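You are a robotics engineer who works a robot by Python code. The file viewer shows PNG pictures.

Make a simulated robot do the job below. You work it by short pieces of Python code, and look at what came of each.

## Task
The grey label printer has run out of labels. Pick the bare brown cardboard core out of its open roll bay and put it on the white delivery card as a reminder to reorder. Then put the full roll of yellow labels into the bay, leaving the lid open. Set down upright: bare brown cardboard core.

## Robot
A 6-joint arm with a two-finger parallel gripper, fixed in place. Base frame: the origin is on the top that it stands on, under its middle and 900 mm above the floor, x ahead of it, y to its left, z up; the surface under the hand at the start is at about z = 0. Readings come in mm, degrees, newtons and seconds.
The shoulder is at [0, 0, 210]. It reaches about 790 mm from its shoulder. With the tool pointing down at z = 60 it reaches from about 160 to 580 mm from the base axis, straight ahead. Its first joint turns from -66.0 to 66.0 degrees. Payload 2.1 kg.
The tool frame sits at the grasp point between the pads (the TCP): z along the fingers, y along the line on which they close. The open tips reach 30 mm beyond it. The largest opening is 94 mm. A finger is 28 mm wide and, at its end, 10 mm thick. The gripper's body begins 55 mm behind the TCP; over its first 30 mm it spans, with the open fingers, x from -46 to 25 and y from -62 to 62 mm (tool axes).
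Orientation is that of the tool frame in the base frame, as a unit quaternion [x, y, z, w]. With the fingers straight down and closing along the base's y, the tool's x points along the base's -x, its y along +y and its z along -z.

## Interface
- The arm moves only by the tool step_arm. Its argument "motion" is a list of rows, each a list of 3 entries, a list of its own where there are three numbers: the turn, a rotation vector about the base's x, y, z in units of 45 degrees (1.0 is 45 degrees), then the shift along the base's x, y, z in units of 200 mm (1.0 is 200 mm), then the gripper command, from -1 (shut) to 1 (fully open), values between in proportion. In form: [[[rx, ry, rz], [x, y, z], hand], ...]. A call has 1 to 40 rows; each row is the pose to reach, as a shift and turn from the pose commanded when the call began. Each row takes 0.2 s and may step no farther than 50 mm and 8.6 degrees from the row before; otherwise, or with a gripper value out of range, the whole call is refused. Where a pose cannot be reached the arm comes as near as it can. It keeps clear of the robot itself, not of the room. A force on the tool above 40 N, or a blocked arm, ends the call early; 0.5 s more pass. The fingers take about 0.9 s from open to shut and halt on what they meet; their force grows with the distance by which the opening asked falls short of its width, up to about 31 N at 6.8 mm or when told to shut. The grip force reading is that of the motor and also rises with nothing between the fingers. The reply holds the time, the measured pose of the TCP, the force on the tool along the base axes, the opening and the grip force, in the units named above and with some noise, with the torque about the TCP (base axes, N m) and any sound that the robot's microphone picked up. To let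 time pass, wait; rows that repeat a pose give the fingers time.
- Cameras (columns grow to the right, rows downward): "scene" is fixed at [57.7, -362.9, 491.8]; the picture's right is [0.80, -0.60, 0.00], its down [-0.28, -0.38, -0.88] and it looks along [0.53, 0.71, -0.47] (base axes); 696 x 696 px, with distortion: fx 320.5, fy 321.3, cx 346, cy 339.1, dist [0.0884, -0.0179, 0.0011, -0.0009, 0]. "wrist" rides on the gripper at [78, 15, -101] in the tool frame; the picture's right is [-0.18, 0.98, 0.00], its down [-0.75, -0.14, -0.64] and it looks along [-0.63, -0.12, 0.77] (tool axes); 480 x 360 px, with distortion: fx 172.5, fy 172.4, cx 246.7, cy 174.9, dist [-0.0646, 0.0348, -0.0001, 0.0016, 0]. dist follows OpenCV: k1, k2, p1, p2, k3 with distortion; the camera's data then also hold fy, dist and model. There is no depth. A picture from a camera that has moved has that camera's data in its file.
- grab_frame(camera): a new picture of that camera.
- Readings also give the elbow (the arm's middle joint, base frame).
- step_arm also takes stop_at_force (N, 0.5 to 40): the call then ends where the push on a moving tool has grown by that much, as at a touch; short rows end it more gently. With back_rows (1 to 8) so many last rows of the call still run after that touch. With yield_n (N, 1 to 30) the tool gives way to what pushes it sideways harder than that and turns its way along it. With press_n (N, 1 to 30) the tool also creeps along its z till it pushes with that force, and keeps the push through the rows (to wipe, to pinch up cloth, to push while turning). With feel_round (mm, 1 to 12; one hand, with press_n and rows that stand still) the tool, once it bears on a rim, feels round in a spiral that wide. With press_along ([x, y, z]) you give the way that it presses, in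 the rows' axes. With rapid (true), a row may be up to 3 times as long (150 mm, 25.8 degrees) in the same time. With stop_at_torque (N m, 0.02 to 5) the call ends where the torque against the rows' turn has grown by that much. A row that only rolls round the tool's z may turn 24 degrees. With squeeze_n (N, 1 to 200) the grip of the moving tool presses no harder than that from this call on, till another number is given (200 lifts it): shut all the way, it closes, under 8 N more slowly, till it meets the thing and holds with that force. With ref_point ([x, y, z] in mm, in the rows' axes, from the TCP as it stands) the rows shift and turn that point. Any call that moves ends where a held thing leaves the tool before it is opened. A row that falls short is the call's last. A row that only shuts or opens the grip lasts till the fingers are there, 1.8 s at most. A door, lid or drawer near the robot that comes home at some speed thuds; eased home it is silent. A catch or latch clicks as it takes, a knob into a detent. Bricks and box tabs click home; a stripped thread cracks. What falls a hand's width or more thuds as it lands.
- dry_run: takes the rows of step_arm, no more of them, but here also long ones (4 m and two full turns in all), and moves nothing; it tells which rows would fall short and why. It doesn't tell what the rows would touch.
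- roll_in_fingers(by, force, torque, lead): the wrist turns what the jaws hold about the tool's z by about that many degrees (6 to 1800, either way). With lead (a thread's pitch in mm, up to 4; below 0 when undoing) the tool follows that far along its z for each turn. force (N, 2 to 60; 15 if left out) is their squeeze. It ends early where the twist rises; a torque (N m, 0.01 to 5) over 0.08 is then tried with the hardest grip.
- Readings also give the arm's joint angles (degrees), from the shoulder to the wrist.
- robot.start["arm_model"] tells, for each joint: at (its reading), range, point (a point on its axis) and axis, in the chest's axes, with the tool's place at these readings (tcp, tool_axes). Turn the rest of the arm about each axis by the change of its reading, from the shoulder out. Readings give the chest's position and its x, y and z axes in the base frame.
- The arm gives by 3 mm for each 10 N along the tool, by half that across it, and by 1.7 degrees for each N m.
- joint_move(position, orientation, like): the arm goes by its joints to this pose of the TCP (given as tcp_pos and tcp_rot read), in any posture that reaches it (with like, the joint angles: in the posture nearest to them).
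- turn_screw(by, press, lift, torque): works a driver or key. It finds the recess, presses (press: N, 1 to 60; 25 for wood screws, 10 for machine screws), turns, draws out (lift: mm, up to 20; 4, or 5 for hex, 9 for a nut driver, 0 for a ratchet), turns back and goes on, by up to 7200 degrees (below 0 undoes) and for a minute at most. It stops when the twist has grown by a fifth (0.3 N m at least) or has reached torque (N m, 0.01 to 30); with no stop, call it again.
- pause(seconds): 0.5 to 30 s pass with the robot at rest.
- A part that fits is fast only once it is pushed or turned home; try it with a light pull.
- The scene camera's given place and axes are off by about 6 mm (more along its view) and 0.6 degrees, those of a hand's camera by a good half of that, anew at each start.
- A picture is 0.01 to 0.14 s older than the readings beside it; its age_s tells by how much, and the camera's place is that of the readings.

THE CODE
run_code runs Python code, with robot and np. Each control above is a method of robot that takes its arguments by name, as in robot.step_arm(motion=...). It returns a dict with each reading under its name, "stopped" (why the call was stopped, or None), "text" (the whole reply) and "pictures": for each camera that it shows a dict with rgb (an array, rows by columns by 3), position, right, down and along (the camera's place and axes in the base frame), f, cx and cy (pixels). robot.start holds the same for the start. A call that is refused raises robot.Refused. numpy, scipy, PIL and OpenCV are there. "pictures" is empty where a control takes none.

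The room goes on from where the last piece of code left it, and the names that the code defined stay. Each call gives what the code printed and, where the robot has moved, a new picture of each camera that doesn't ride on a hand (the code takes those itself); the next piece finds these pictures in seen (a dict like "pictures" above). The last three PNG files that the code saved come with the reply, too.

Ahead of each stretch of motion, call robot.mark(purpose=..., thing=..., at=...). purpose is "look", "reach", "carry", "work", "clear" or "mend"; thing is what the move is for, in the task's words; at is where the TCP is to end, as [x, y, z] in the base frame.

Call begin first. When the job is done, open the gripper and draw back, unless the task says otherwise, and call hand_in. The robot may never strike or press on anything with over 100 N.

Request:
begin()

```text
The code runs in /workdir/runs/start0.
time: 0.0
tcp_pos: [270.0, -93.3, 353.8]
tcp_rot: [0.0, 1.0, 0.0, 0.0]
ft_force: [-0.1, -0.3, 0.3]
wrist_torque: [-0.05, 0.02, -0.03]
grip_width: 94.3
gripper_force: 0.0
joint angles: [19.1, -10.6, 0.0, 67.8, 0.0, 90.0, -19.1]
elbow: [-44.5, 14.7, 455.5]
chest position: [-0.3, -0.7, 209.6]
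chest axes: [[1.0, 0.0, 0.0], [0.0, 1.0, 0.0], [0.0, 0.0, 1.0]]
at 0 s; pictures: scene
```

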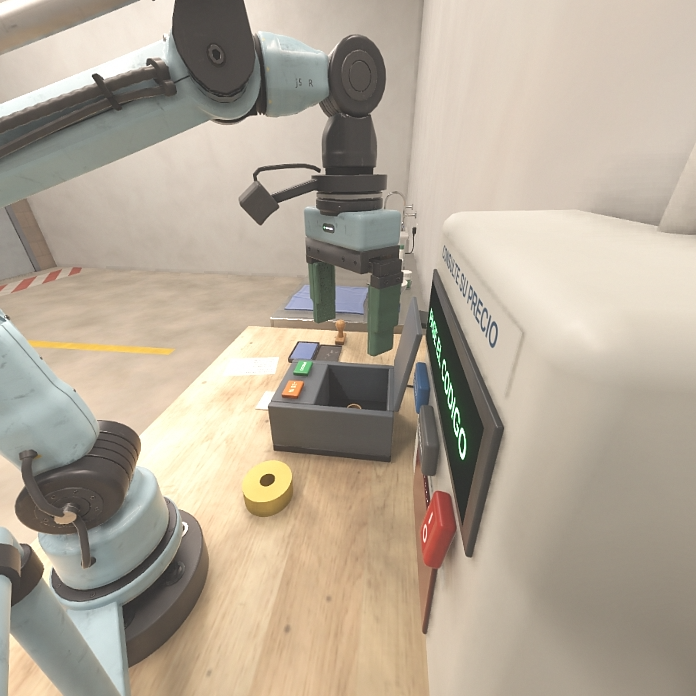

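```python
import cv2
from PIL import Image
print(robot.start.keys())
print(robot.start['arm_model'])
s=robot.grab_frame(camera='scene'); w=robot.grab_frame(camera='wrist')
print(s['text']); print(w['text'])
S0=s['pictures']['scene']; W0=w['pictures']['wrist']
print({k:v for k,v in S0.items() if k!='rgb'});print({k:v for k,v in W0.items() if k!='rgb'})
Image.fromarray(W0['rgb']).resize((1440,1080),Image.LANCZOS).save('w0.png')
Image.fromarray(S0['rgb'][280:540,200:460]).resize((1300,1300),Image.LANCZOS).save('s0.png')
```

```text
dict_keys(['stopped', 'text', 'time', 'tcp_pos', 'tcp_rot', 'ft_force', 'wrist_torque', 'grip_width', 'gripper_force', 'joint angles', 'elbow', 'chest position', 'chest axes', 'pictures', 'arm_model'])
{'at': [19.13, -10.6, 0.0, 67.83, -0.01, 90.0, -19.13], 'range': [[-64.0, 64.0], [-52.0, 84.0], [0.0, 0.0], [28.0, 167.0], [-164.0, 164.0], [-115.0, 115.0], [-172.0, 172.0]], 'point': [[0.0, 0.0, -110.0], [0.0, 0.0, 0.0], [-13.0, 4.5, 73.7], [-43.5, 15.1, 245.7], [175.3, -60.8, 340.1], [269.7, -93.6, 340.1], [269.7, -93.6, 279.1]], 'axis': [[0.0, 0.0, -1.0], [0.0, 0.0, 0.0], [0.0, 0.0, 0.0], [0.0, 0.0, 0.0], [0.9448, -0.3277, 0.0], [0.3277, 0.9448, -0.0001], [0.0, -0.0001, -1.0]], 'slides': [False, False, False, False, False, False, False], 'tcp': [269.7, -93.6, 144.1], 'tool_axes': [[-1.0, 0.0, 0.0], [0.0, 1.0, -0.0001], [0.0, -0.0001, -1.0]]}
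taken
taken
{'position': array([  57.7, -362.9,  491.8]), 'right': array([ 0.8005, -0.5994,  0.    ]), 'down': array([-0.2826, -0.3774, -0.8819]), 'along': array([ 0.5286,  0.7059, -0.4715]), 'f': 320.5, 'cx': 346.0, 'cy': 339.1, 'fy': 321.3, 'dist': array([ 0.0884, -0.0179,  0.0011, -0.0009,  0.    ]), 'model': 'radial', 'age_s': 0.028}
{'position': array([192.4, -80.4, 454.7]), 'right': array([1.844e-01, 9.829e-01, 3.000e-04]), 'down': array([ 0.7529, -0.1414,  0.6427]), 'along': array([ 0.6318, -0.1182, -0.7661]), 'f': 172.5, 'cx': 246.7, 'cy': 174.9, 'fy': 172.4, 'dist': array([-0.0646,  0.0348, -0.0001,  0.0016,  0.    ]), 'model': 'radial', 'age_s': 0.054}
at 0 s; pictures: w0.png, s0.png
```

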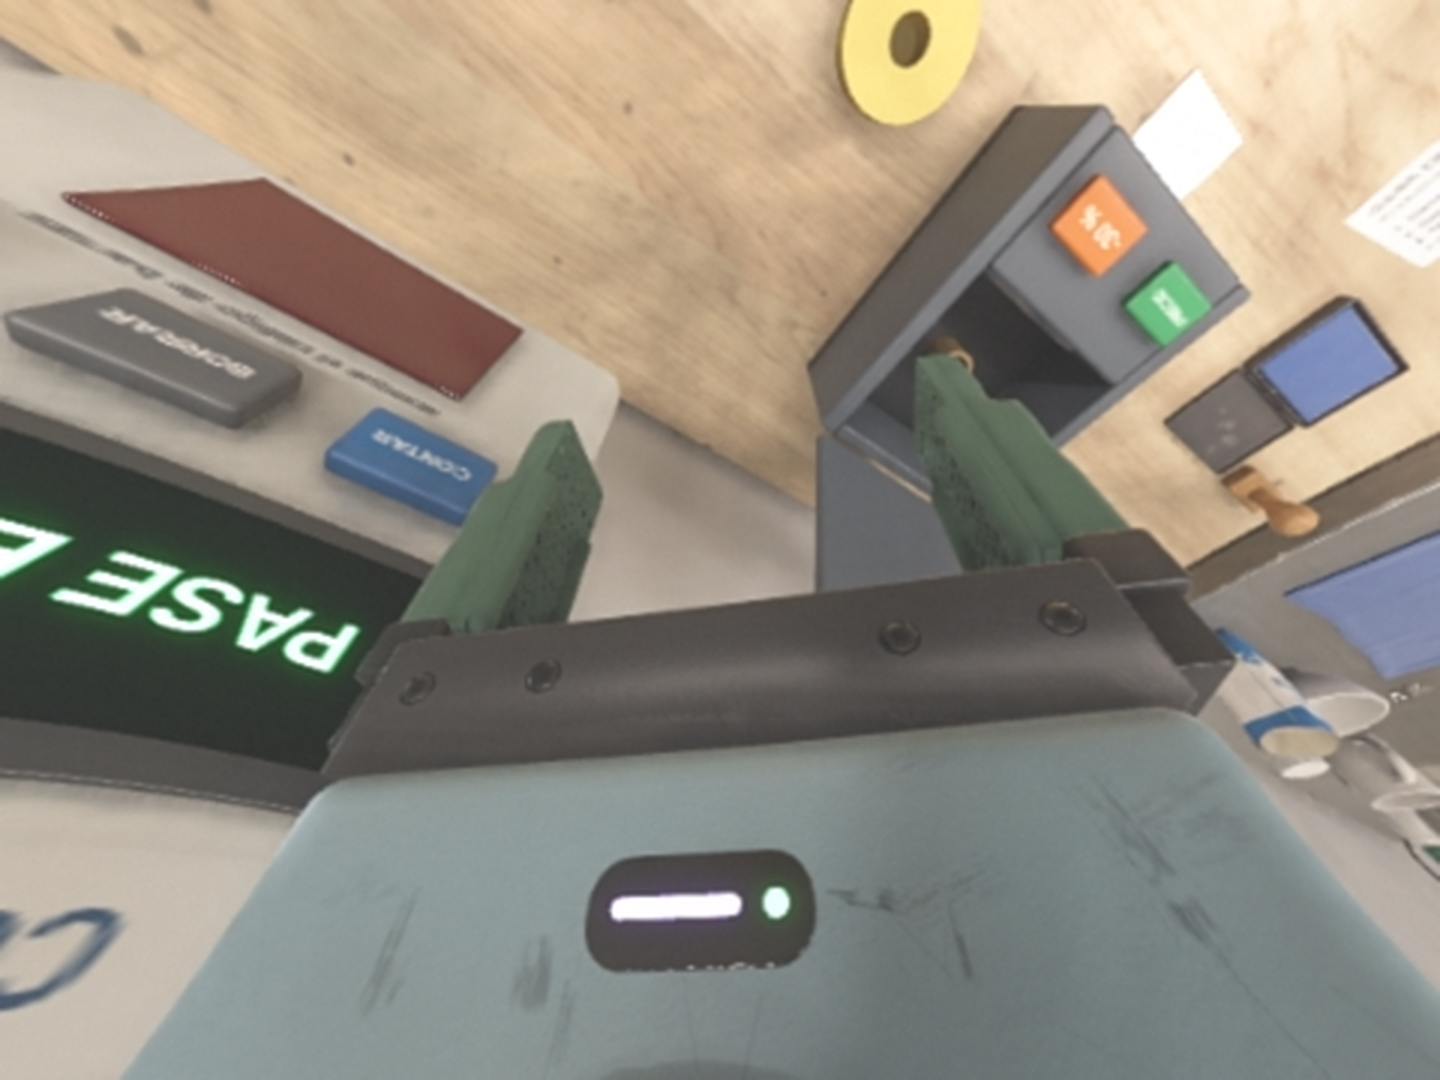

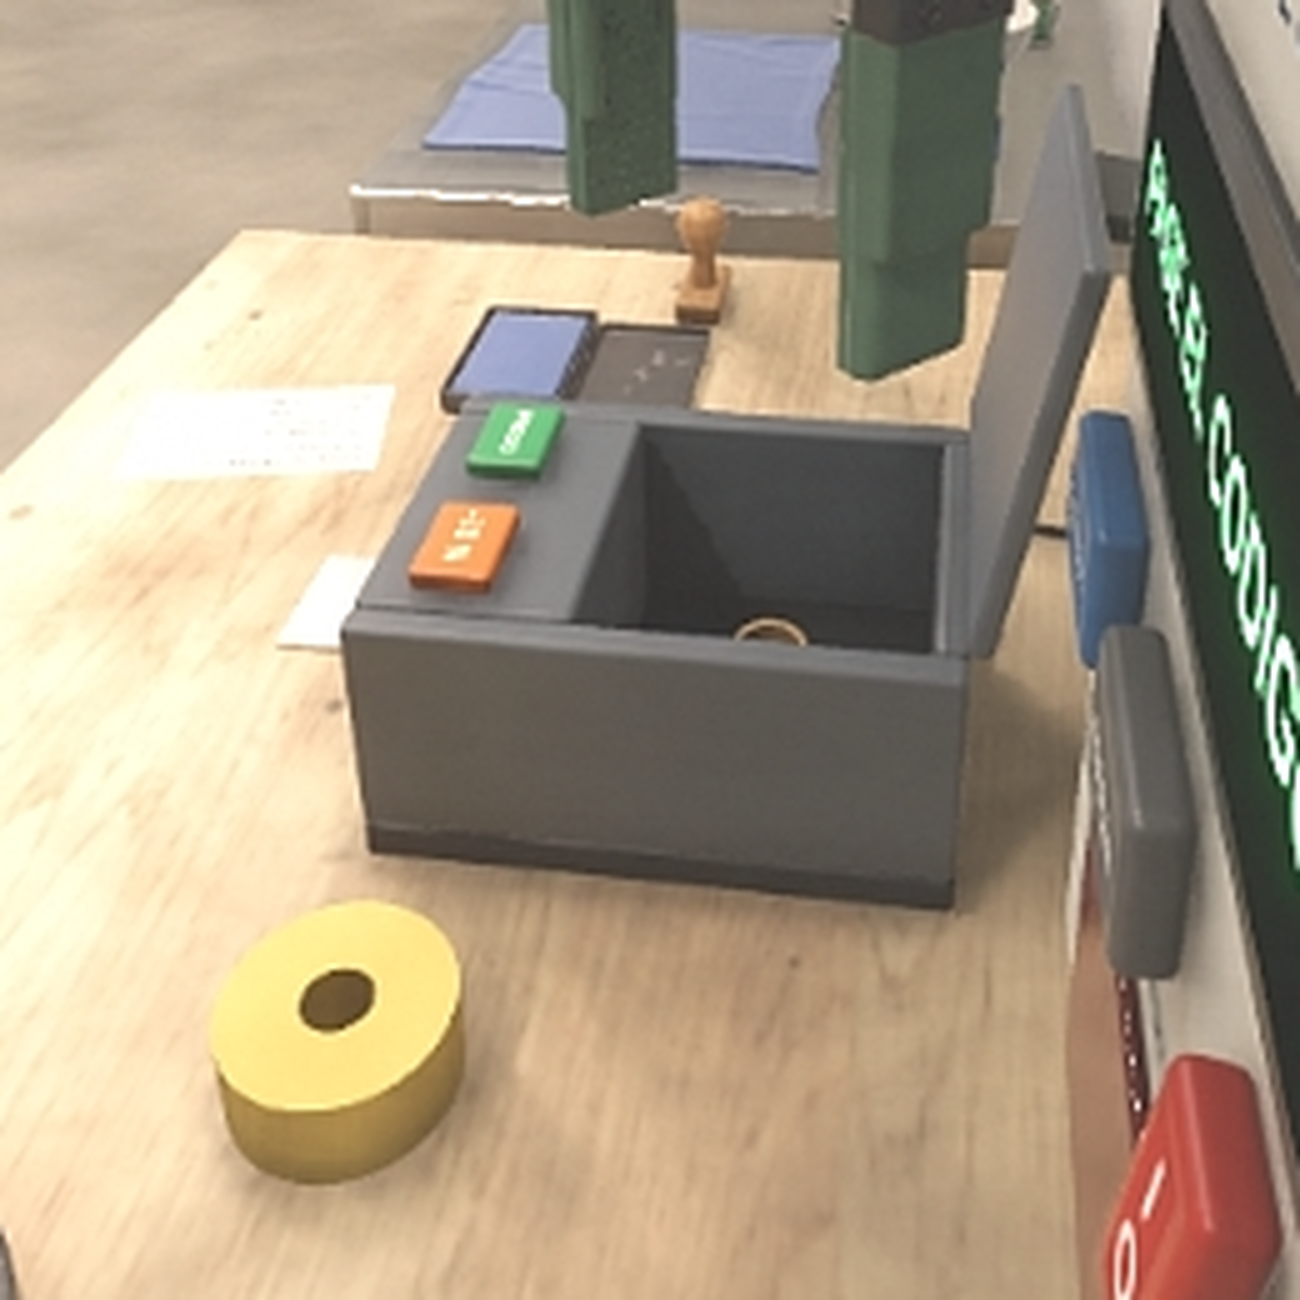

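```python
from scipy.spatial.transform import Rotation as Rot
np.set_printoptions(precision=1,suppress=True)
def KK(P): return np.array([[P['f'],0,P['cx']],[0,P['fy'],P['cy']],[0,0,1.]])
def RR(P): return np.array([P['right'],P['down'],P['along']],float)
def ray(P,uv):
    n=cv2.undistortPointsIter(np.array([[uv]],float),KK(P),np.array(P['dist'],float),None,None,(3,100,1e-9))[0,0]
    d=RR(P).T@np.array([n[0],n[1],1]); return np.array(P['position'],float),d/np.linalg.norm(d)
def onz(P,uv,z):
    o,d=ray(P,uv); return o+d*(z-o[2])/d[2]
def proj(P,X):
    X=np.atleast_2d(np.array(X,float)); c=(X-P['position'])@RR(P).T
    return cv2.projectPoints(c,np.zeros(3),np.zeros(3),KK(P),np.array(P['dist'],float))[0][:,0]
def tri(*obs):
    A=np.zeros((3,3));b=np.zeros(3);rs=[ray(P,uv) for P,uv in obs]
    for o,d in rs:
        M=np.eye(3)-np.outer(d,d);A+=M;b+=M@o
    X=np.linalg.solve(A,b)
    return X,[round(float(np.linalg.norm(np.cross(X-o,d))),1) for o,d in rs]
sc=lambda x,y:(200+(x+.5)/5-.5,280+(y+.5)/5-.5)
wc=lambda x,y:((x+.5)/3-.5,(y+.5)/3-.5)
for n,a,b in [('roll hole',(337,998),(910,38)),('orange',(465,541),(1101,225)),('green',(517,434),(1171,303)),('front near top',(342,628),(1106,107)),('front near bot',(370,851),(1016,106)),('back near top',(968,670),(825,425)),('back near bot',(952,908),(809,368)),('bay front far',(638,424),(1115,385)),('bay front near',(572,620),(990,265)),('card c1',(277,646),(1198,69)),('card c2',(329,556),(1243,141)),('front far top',(466,403),(1249,294)),('paper',(377,468),(1346,221)),('paper2',(394,385),(1423,267)),('core',(770,638),(952,362))]:
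    print(n,*tri((S0,sc(*a)),(W0,wc(*b))),onz(S0,sc(*a),0),onz(W0,wc(*b),0))
```

```text
roll hole [180.6  31.5   7. ] [0.1, 0.1] [182.5  37.1   0. ] [180.3  33.3   0. ]
orange [290.3 128.9  94.4] [0.3, 0.3] [345.2 246.    0. ] [316.3 183.6   0. ]
green [350.1 190.9  90.6] [0.4, 0.4] [415.7 316.1   0. ] [389.7 258.2   0. ]
front near top [232.2 121.8  83.6] [0.2, 0.2] [267.8 221.3   0. ] [241.3 167.3   0. ]
front near bot [230.8 119.4 -31.1] [0.3, 0.3] [220.3  91.    0. ] [228.6 106.5   0. ]
back near top [397.8 -52.5  97.7] [0.7, 0.7] [481.1  24.4   0. ] [454.9 -45.1   0. ]
back near bot [401.4 -52.5 -23.5] [2.0, 2.0] [383.5 -66.4   0. ] [393.1 -54.5   0. ]
bay front far [409.  175.4  82.5] [3.2, 3.2] [475.5 283.9   0. ] [461.  231.4  -0. ]
bay front near [302.7  65.6  89.4] [1.0, 1.0] [355.9 161.1   0. ] [330.9 100.8   0. ]
card c1 [233.  208.9  15.7] [0.2, 0.2] [239.  227.7   0. ] [234.3 219.4   0. ]
card c2 [277.7 252.6  17.9] [0.2, 0.2] [285.8 275.9   0. ] [281.4 266.    0. ]
front far top [361.6 259.7  69.1] [2.3, 2.3] [408.7 362.3   0. ] [394.5 319.5   0. ]
paper [376.2 427.2 -66.7] [0.8, 0.8] [338.7 332.4   0. ] [352.1 362.6   0. ]
paper2 [435.2 521.3 -74.5] [1.1, 1.1] [384.7 405.5   0. ] [401.8 436.1  -0. ]
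core [395.5  63.1  34.4] [1.5, 1.5] [422.6  94.9   0. ] [410.5  75.3   0. ]
at 0 s; pictures: none, as the robot has not moved
```

```python
R0=Rot.from_quat([0,1,0,0])
def yawR(a): return Rot.from_euler('z',a,degrees=True)*R0
st={'p':np.array([270.,-93.4,353.8]),'R':R0,'g':1.0}
def gcmd(w): return float(np.clip(w/47.-1,-1,1))
def show(r):
    print({k:r[k] for k in ['stopped','time','tcp_pos','tcp_rot','ft_force','wrist_torque','grip_width','gripper_force','joint angles'] if k in r})
def plan(pts,R=None,g=None,v=160,w=30,blend=0,gspan=(0,1),rspan=(0,1),nmin=3):
    P=np.array([st['p']]+[np.array(p,float) for p in pts])
    path=[P[0]]
    for i in range(1,len(P)-1):
        a,b,c=P[i-1],P[i],P[i+1]
        bl=blend[i-1] if hasattr(blend,'__len__') else blend
        la,lc=np.linalg.norm(b-a),np.linalg.norm(c-b)
        p0=b+(a-b)/la*min(bl,la*(1 if i==1 else .5));p2=b+(c-b)/lc*min(bl,lc*(1 if i==len(P)-2 else .5))
        for t in np.linspace(0,1,20): path.append((1-t)**2*p0+2*t*(1-t)*b+t*t*p2)
    path.append(P[-1]);path=np.array(path)
    s=np.r_[0,np.cumsum(np.linalg.norm(np.diff(path,axis=0),axis=1)+1e-9)]
    R=st['R'] if R is None else R; g=st['g'] if g is None else g
    rv=(R*st['R'].inv()).as_rotvec(degrees=True)
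    n=int(max(nmin,np.ceil(1.5*s[-1]/(v*.2)),np.ceil(1.5*np.linalg.norm(rv)/(rspan[1]-rspan[0])/(w*.2))))
    rows=[]
    for k in range(1,n+1):
        t=k/n;u=3*t*t-2*t**3
        p=np.array([np.interp(u*s[-1],s,path[:,j]) for j in range(3)])
        ur=np.clip((u-rspan[0])/(rspan[1]-rspan[0]),0,1);ug=np.clip((u-gspan[0])/(gspan[1]-gspan[0]),0,1)
        rows.append([list(map(float,rv*ur/45)),list(map(float,(p-st['p'])/200)),float(st['g']+(g-st['g'])*ug)])
    return rows,P[-1],R,g
def go(pts,R=None,g=None,kw={},**k):
    rows,p,R,g=plan(pts,R,g,**k)
    r=robot.step_arm(motion=rows,**kw)
    if r['stopped']: st.update(p=np.array(r['tcp_pos'],float),R=Rot.from_quat(r['tcp_rot']),g=g)
    else: st.update(p=p,R=R,g=g)
    print(r['text']); return r
def wrist(name,scale=3):
    P=robot.grab_frame(camera='wrist')['pictures']['wrist']
    Image.fromarray(P['rgb']).resize((480*scale,360*scale),Image.LANCZOS).save(name); return P
def crop(P,x0,y0,x1,y1,k,name,gamma=1):
    a=P['rgb'][y0:y1,x0:x1]
    if gamma!=1: a=(255*(a/255.)**gamma).astype(np.uint8)
    Image.fromarray(a).resize(((x1-x0)*k,(y1-y0)*k),Image.BICUBIC).save(name)
rows,*_=plan([[380,58,235]],yawR(-45),gcmd(60),v=200)
print(robot.dry_run(motion=rows)['text'])
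robot.mark(purpose='reach',thing='bare brown cardboard core',at=[380,58,235])
r=go([[380,58,235]],yawR(-45),gcmd(60),v=200)
W1=wrist('w1.png')
```

```text
every row is in reach
time: 2.8
tcp_pos: [381.0, 58.5, 235.0]
tcp_rot: [0.382, 0.924, -0.001, 0.0]
ft_force: [0.2, 0.5, 0.2]
wrist_torque: [-0.01, 0.0, 0.01]
grip_width: 61.0
gripper_force: 0.0
joint angles: [-8.9, 8.4, 0.0, 96.0, -0.2, 90.0, 53.9]
elbow: [35.1, 4.1, 457.1]
joints allow a turn about the tool's z of: [110.0, -220.0]
chest position: [-0.3, -0.7, 209.6]
chest axes: [[1.0, 0.0, 0.0], [0.0, 1.0, 0.0], [0.0, 0.0, 1.0]]
at 3 s; pictures: scene, w1.png
```

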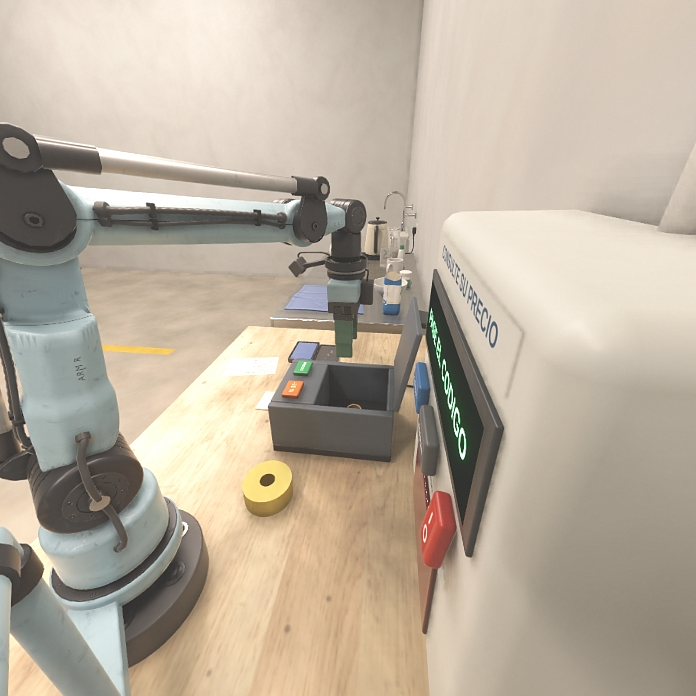

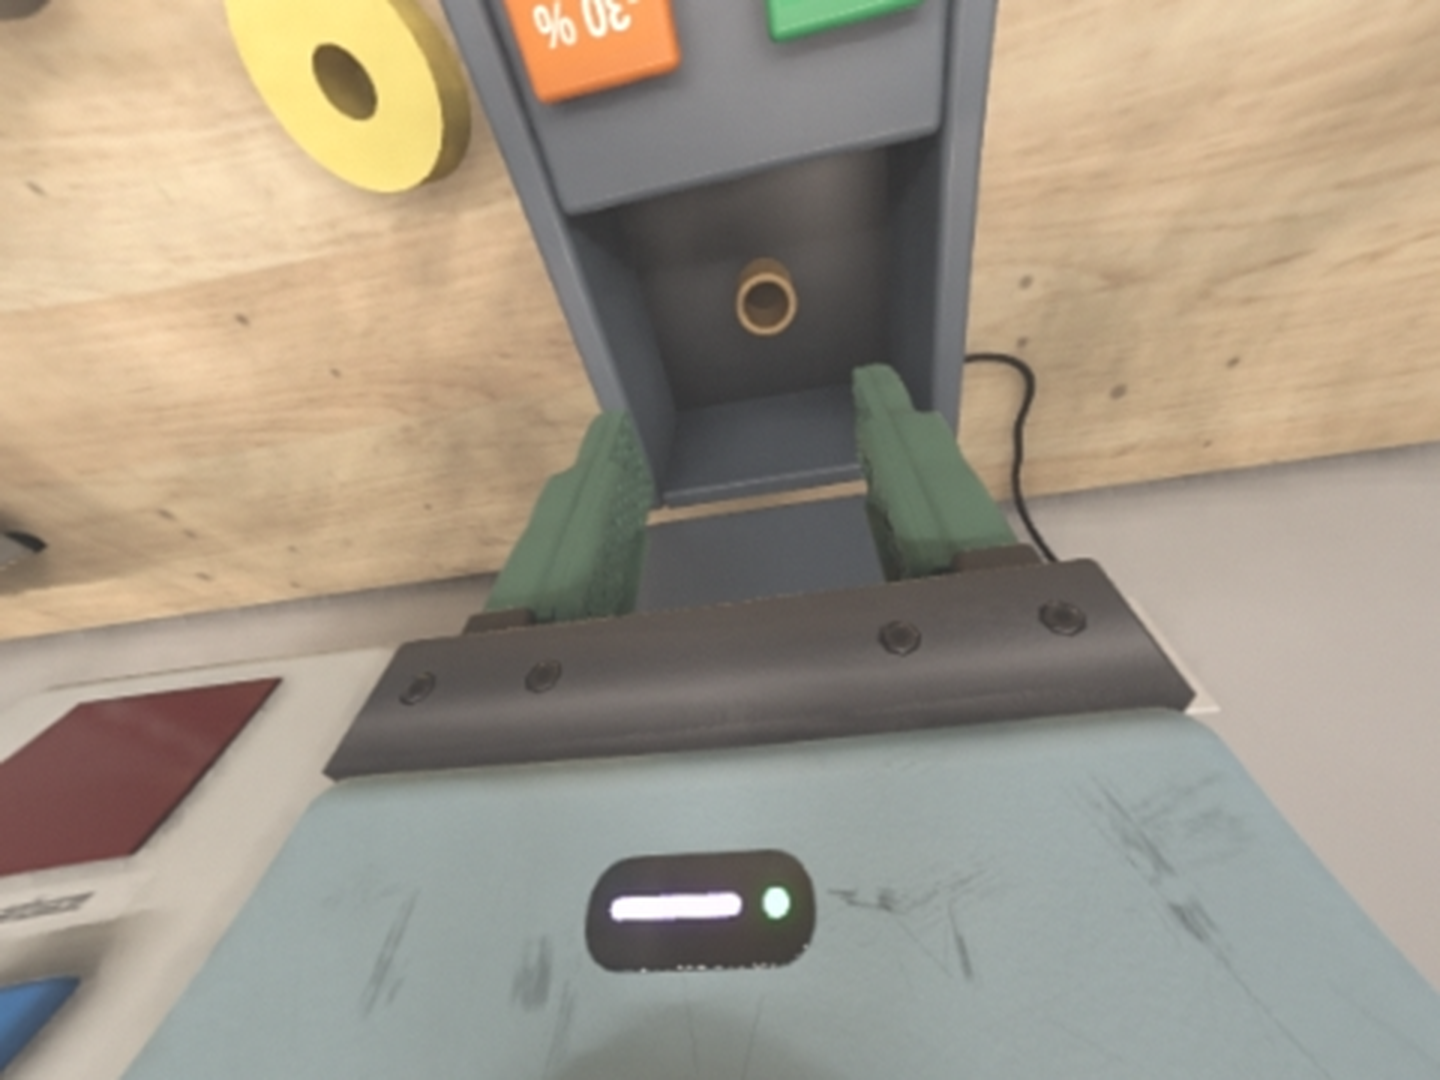

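```python
S1=seen['scene']
print({k:v for k,v in W1.items() if k!='rgb'})
for n,a,b,c in [('roll hole',(337,998),(910,38),(345,81)),('bay front far',(638,424),(1115,385),(940,130)),('bay front near',(572,620),(990,265),(566,213)),('core',(770,638),(952,362),(767,303)),('knot',(795,963),(627,107),(242,319))]:
    print(n,*tri((W1,wc(*c)),(W0,wc(*b))),*tri((W1,wc(*c)),(S0,sc(*a))),*tri((W1,wc(*c)),(S0,sc(*a)),(W0,wc(*b))))
crop(W1,160,0,360,190,7,'a.png',0.7)
crop(W0,260,0,480,190,7,'b.png',0.8)
crop(S1,250,280,440,470,7,'c.png',0.8)
```

```text
{'position': array([336. , 124.5, 334. ]), 'right': array([ 0.8,  0.6, -0. ]), 'down': array([ 0.4, -0.6,  0.6]), 'along': array([ 0.4, -0.5, -0.8]), 'f': 172.5, 'cx': 246.7, 'cy': 174.9, 'fy': 172.4, 'dist': array([-0.1,  0. , -0. ,  0. ,  0. ]), 'model': 'radial', 'age_s': 0.047}
roll hole [180.7  27.3  24.7] [0.3, 0.3] [177.5  24.4  16.6] [1.1, 1.1] [178.9  26.2  17.3] [2.0, 2.5, 3.3]
bay front far [397.9 157.9 107.1] [0.1, 0.1] [399.3 161.1  93. ] [2.7, 2.7] [400.2 161.7  95.7] [2.4, 4.6, 4.4]
bay front near [298.4  58.6 106.3] [0.2, 0.2] [296.6  56.5  98.1] [0.2, 0.2] [298.   58.2  99.7] [1.5, 2.7, 3.5]
core [394.4  61.2  38.8] [2.5, 2.5] [396.1  60.1  37.2] [1.0, 1.0] [395.   61.   37.1] [2.4, 0.5, 2.8]
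knot [ 163.3 -137.4   31.7] [23.0, 23.0] [228.5 -89.4 105.4] [45.3, 45.3] [ 207.  -113.6  110.7] [51.0, 51.6, 35.6]
at 3 s; pictures: a.png, b.png, c.png
```

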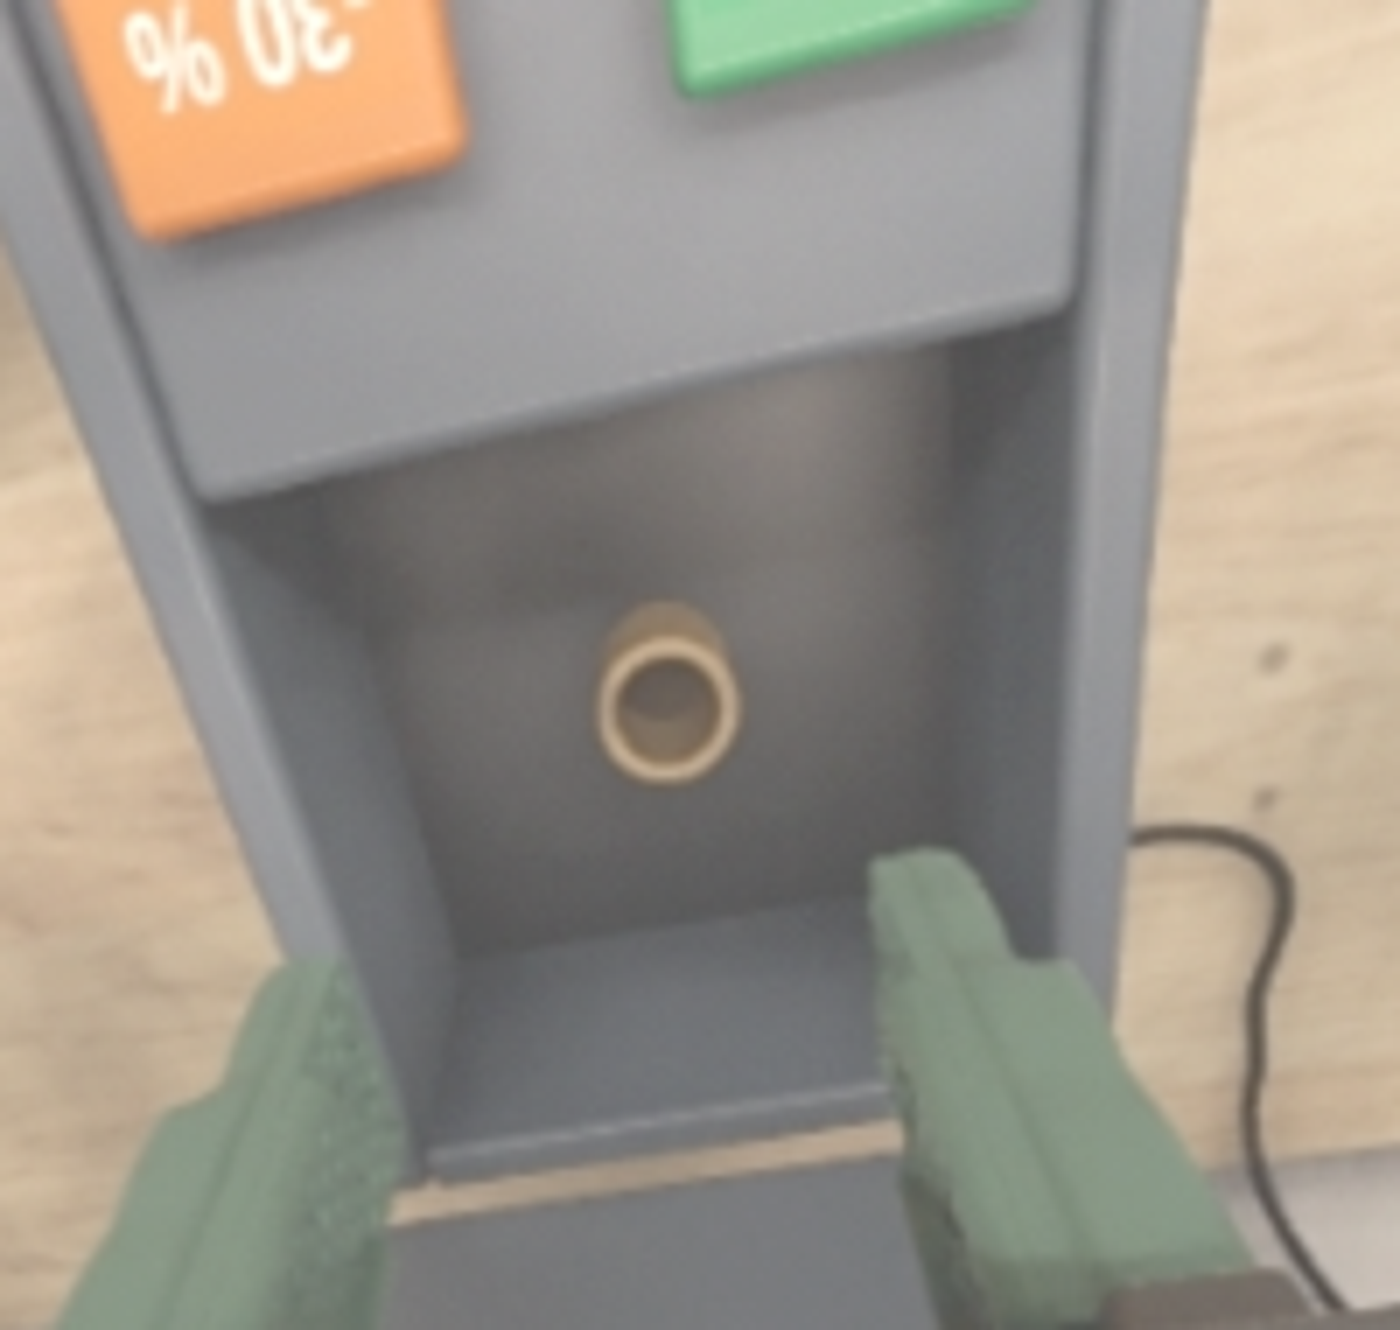

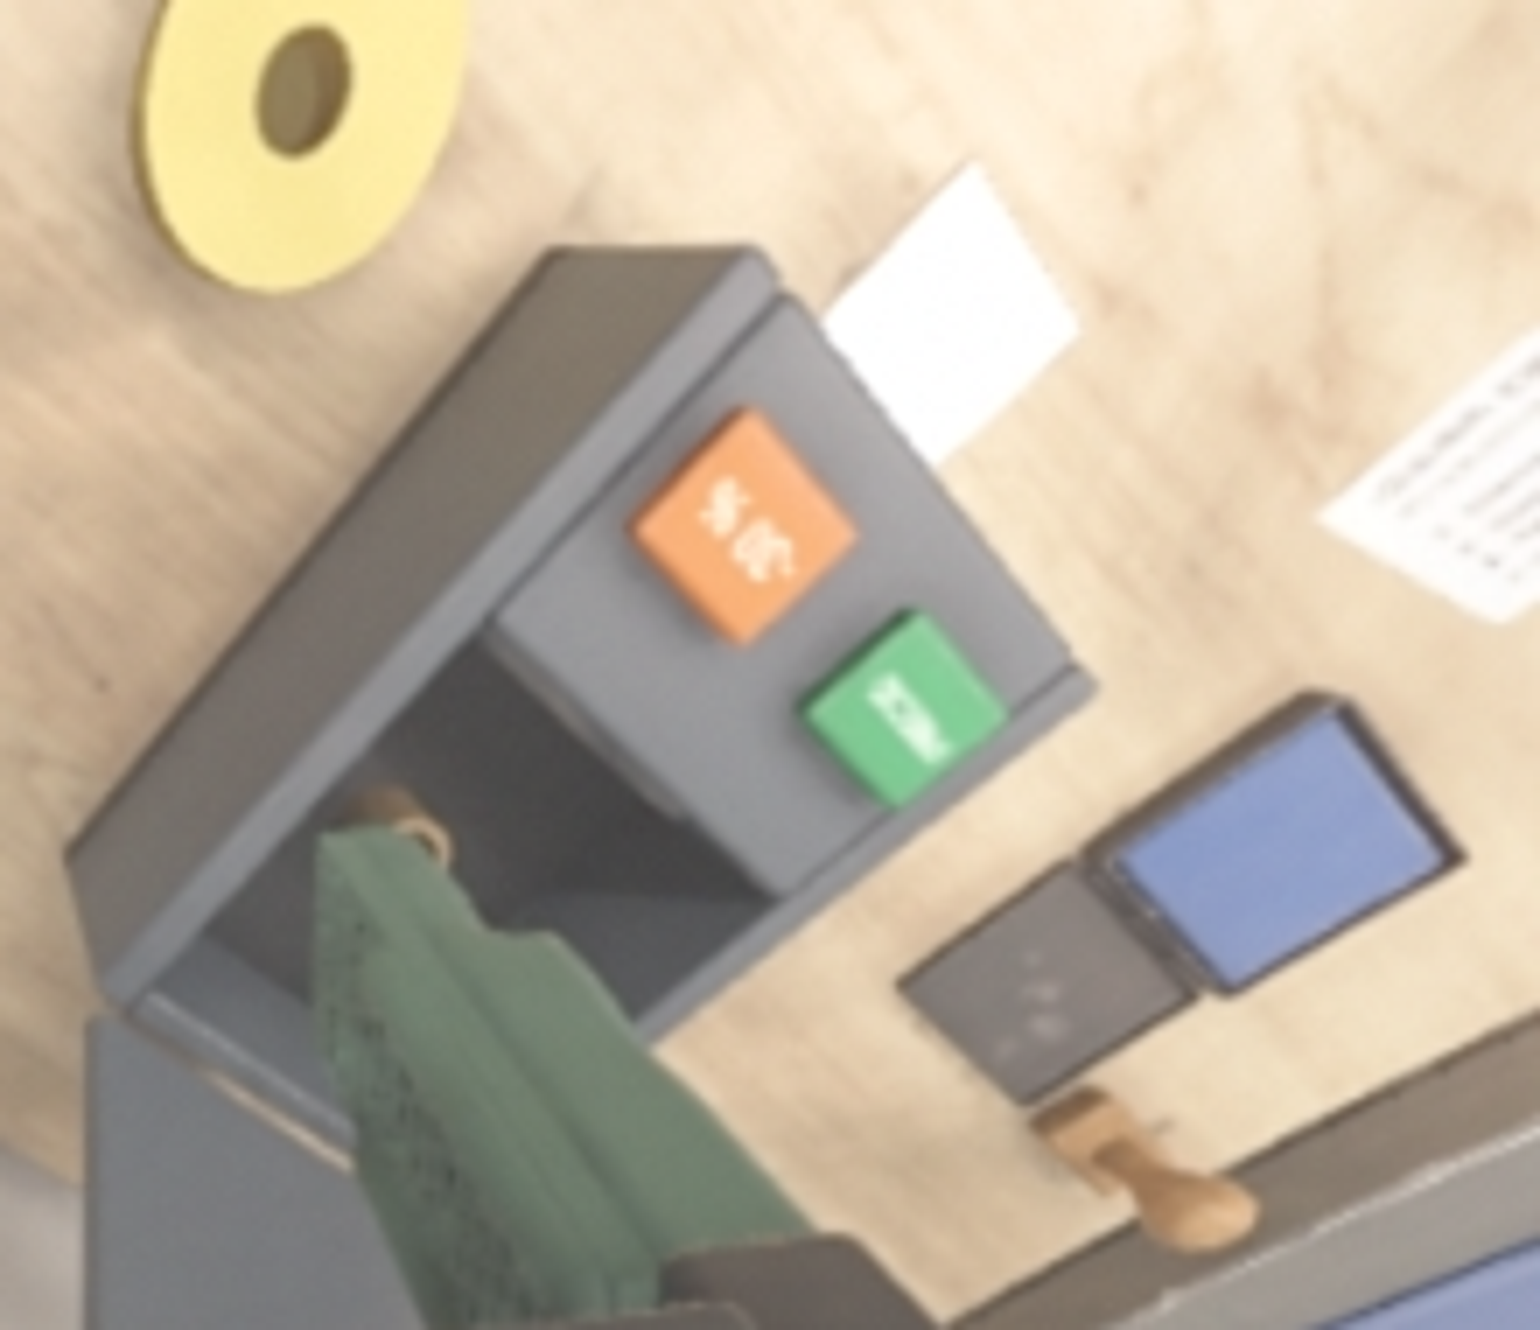

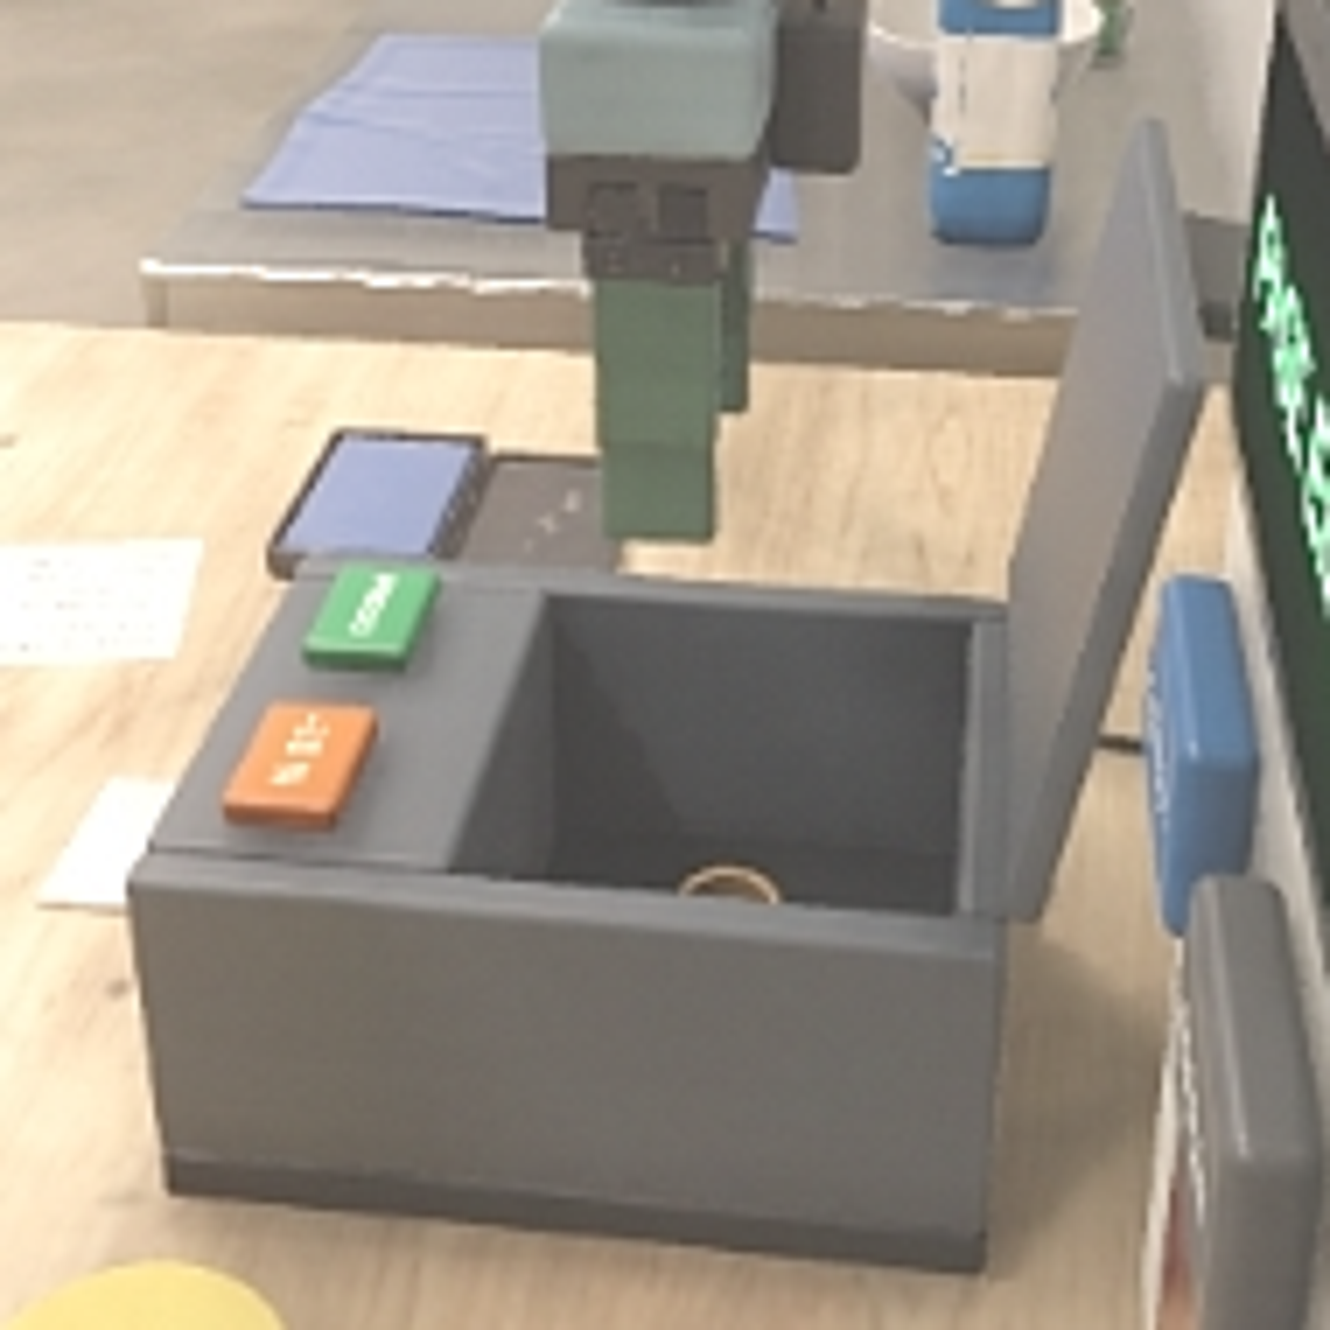

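```python
def ortho(P,z,xr=(50,600),yr=(-250,520),res=1.0):
    xs=np.arange(xr[1],xr[0],-res);ys=np.arange(yr[1],yr[0],-res)
    X,Y=np.meshgrid(xs,ys,indexing='ij');pts=np.c_[X.ravel(),Y.ravel(),np.full(X.size,z)]
    c=(pts-P['position'])@RR(P).T
    x=c[:,0]/c[:,2];y=c[:,1]/c[:,2];r2=x*x+y*y;k1,k2,p1,p2,k3=P['dist']
    f=1+k1*r2+k2*r2*r2
    u=(x*f+2*p1*x*y+p2*(r2+2*x*x))*P['f']+P['cx'];v=(y*f+p1*(r2+2*y*y)+2*p2*x*y)*P['fy']+P['cy']
    bad=(c[:,2]<=0)|(r2>4);u[bad]=-9
    return cv2.remap(P['rgb'],u.reshape(X.shape).astype('f4'),v.reshape(X.shape).astype('f4'),cv2.INTER_CUBIC)
for n,P in [('a',S1),('b',W0),('c',W1)]: Image.fromarray(ortho(P,0,res=.5)).save(n+'.png')
```

```text
at 3 s; pictures: a.png, b.png, c.png
```

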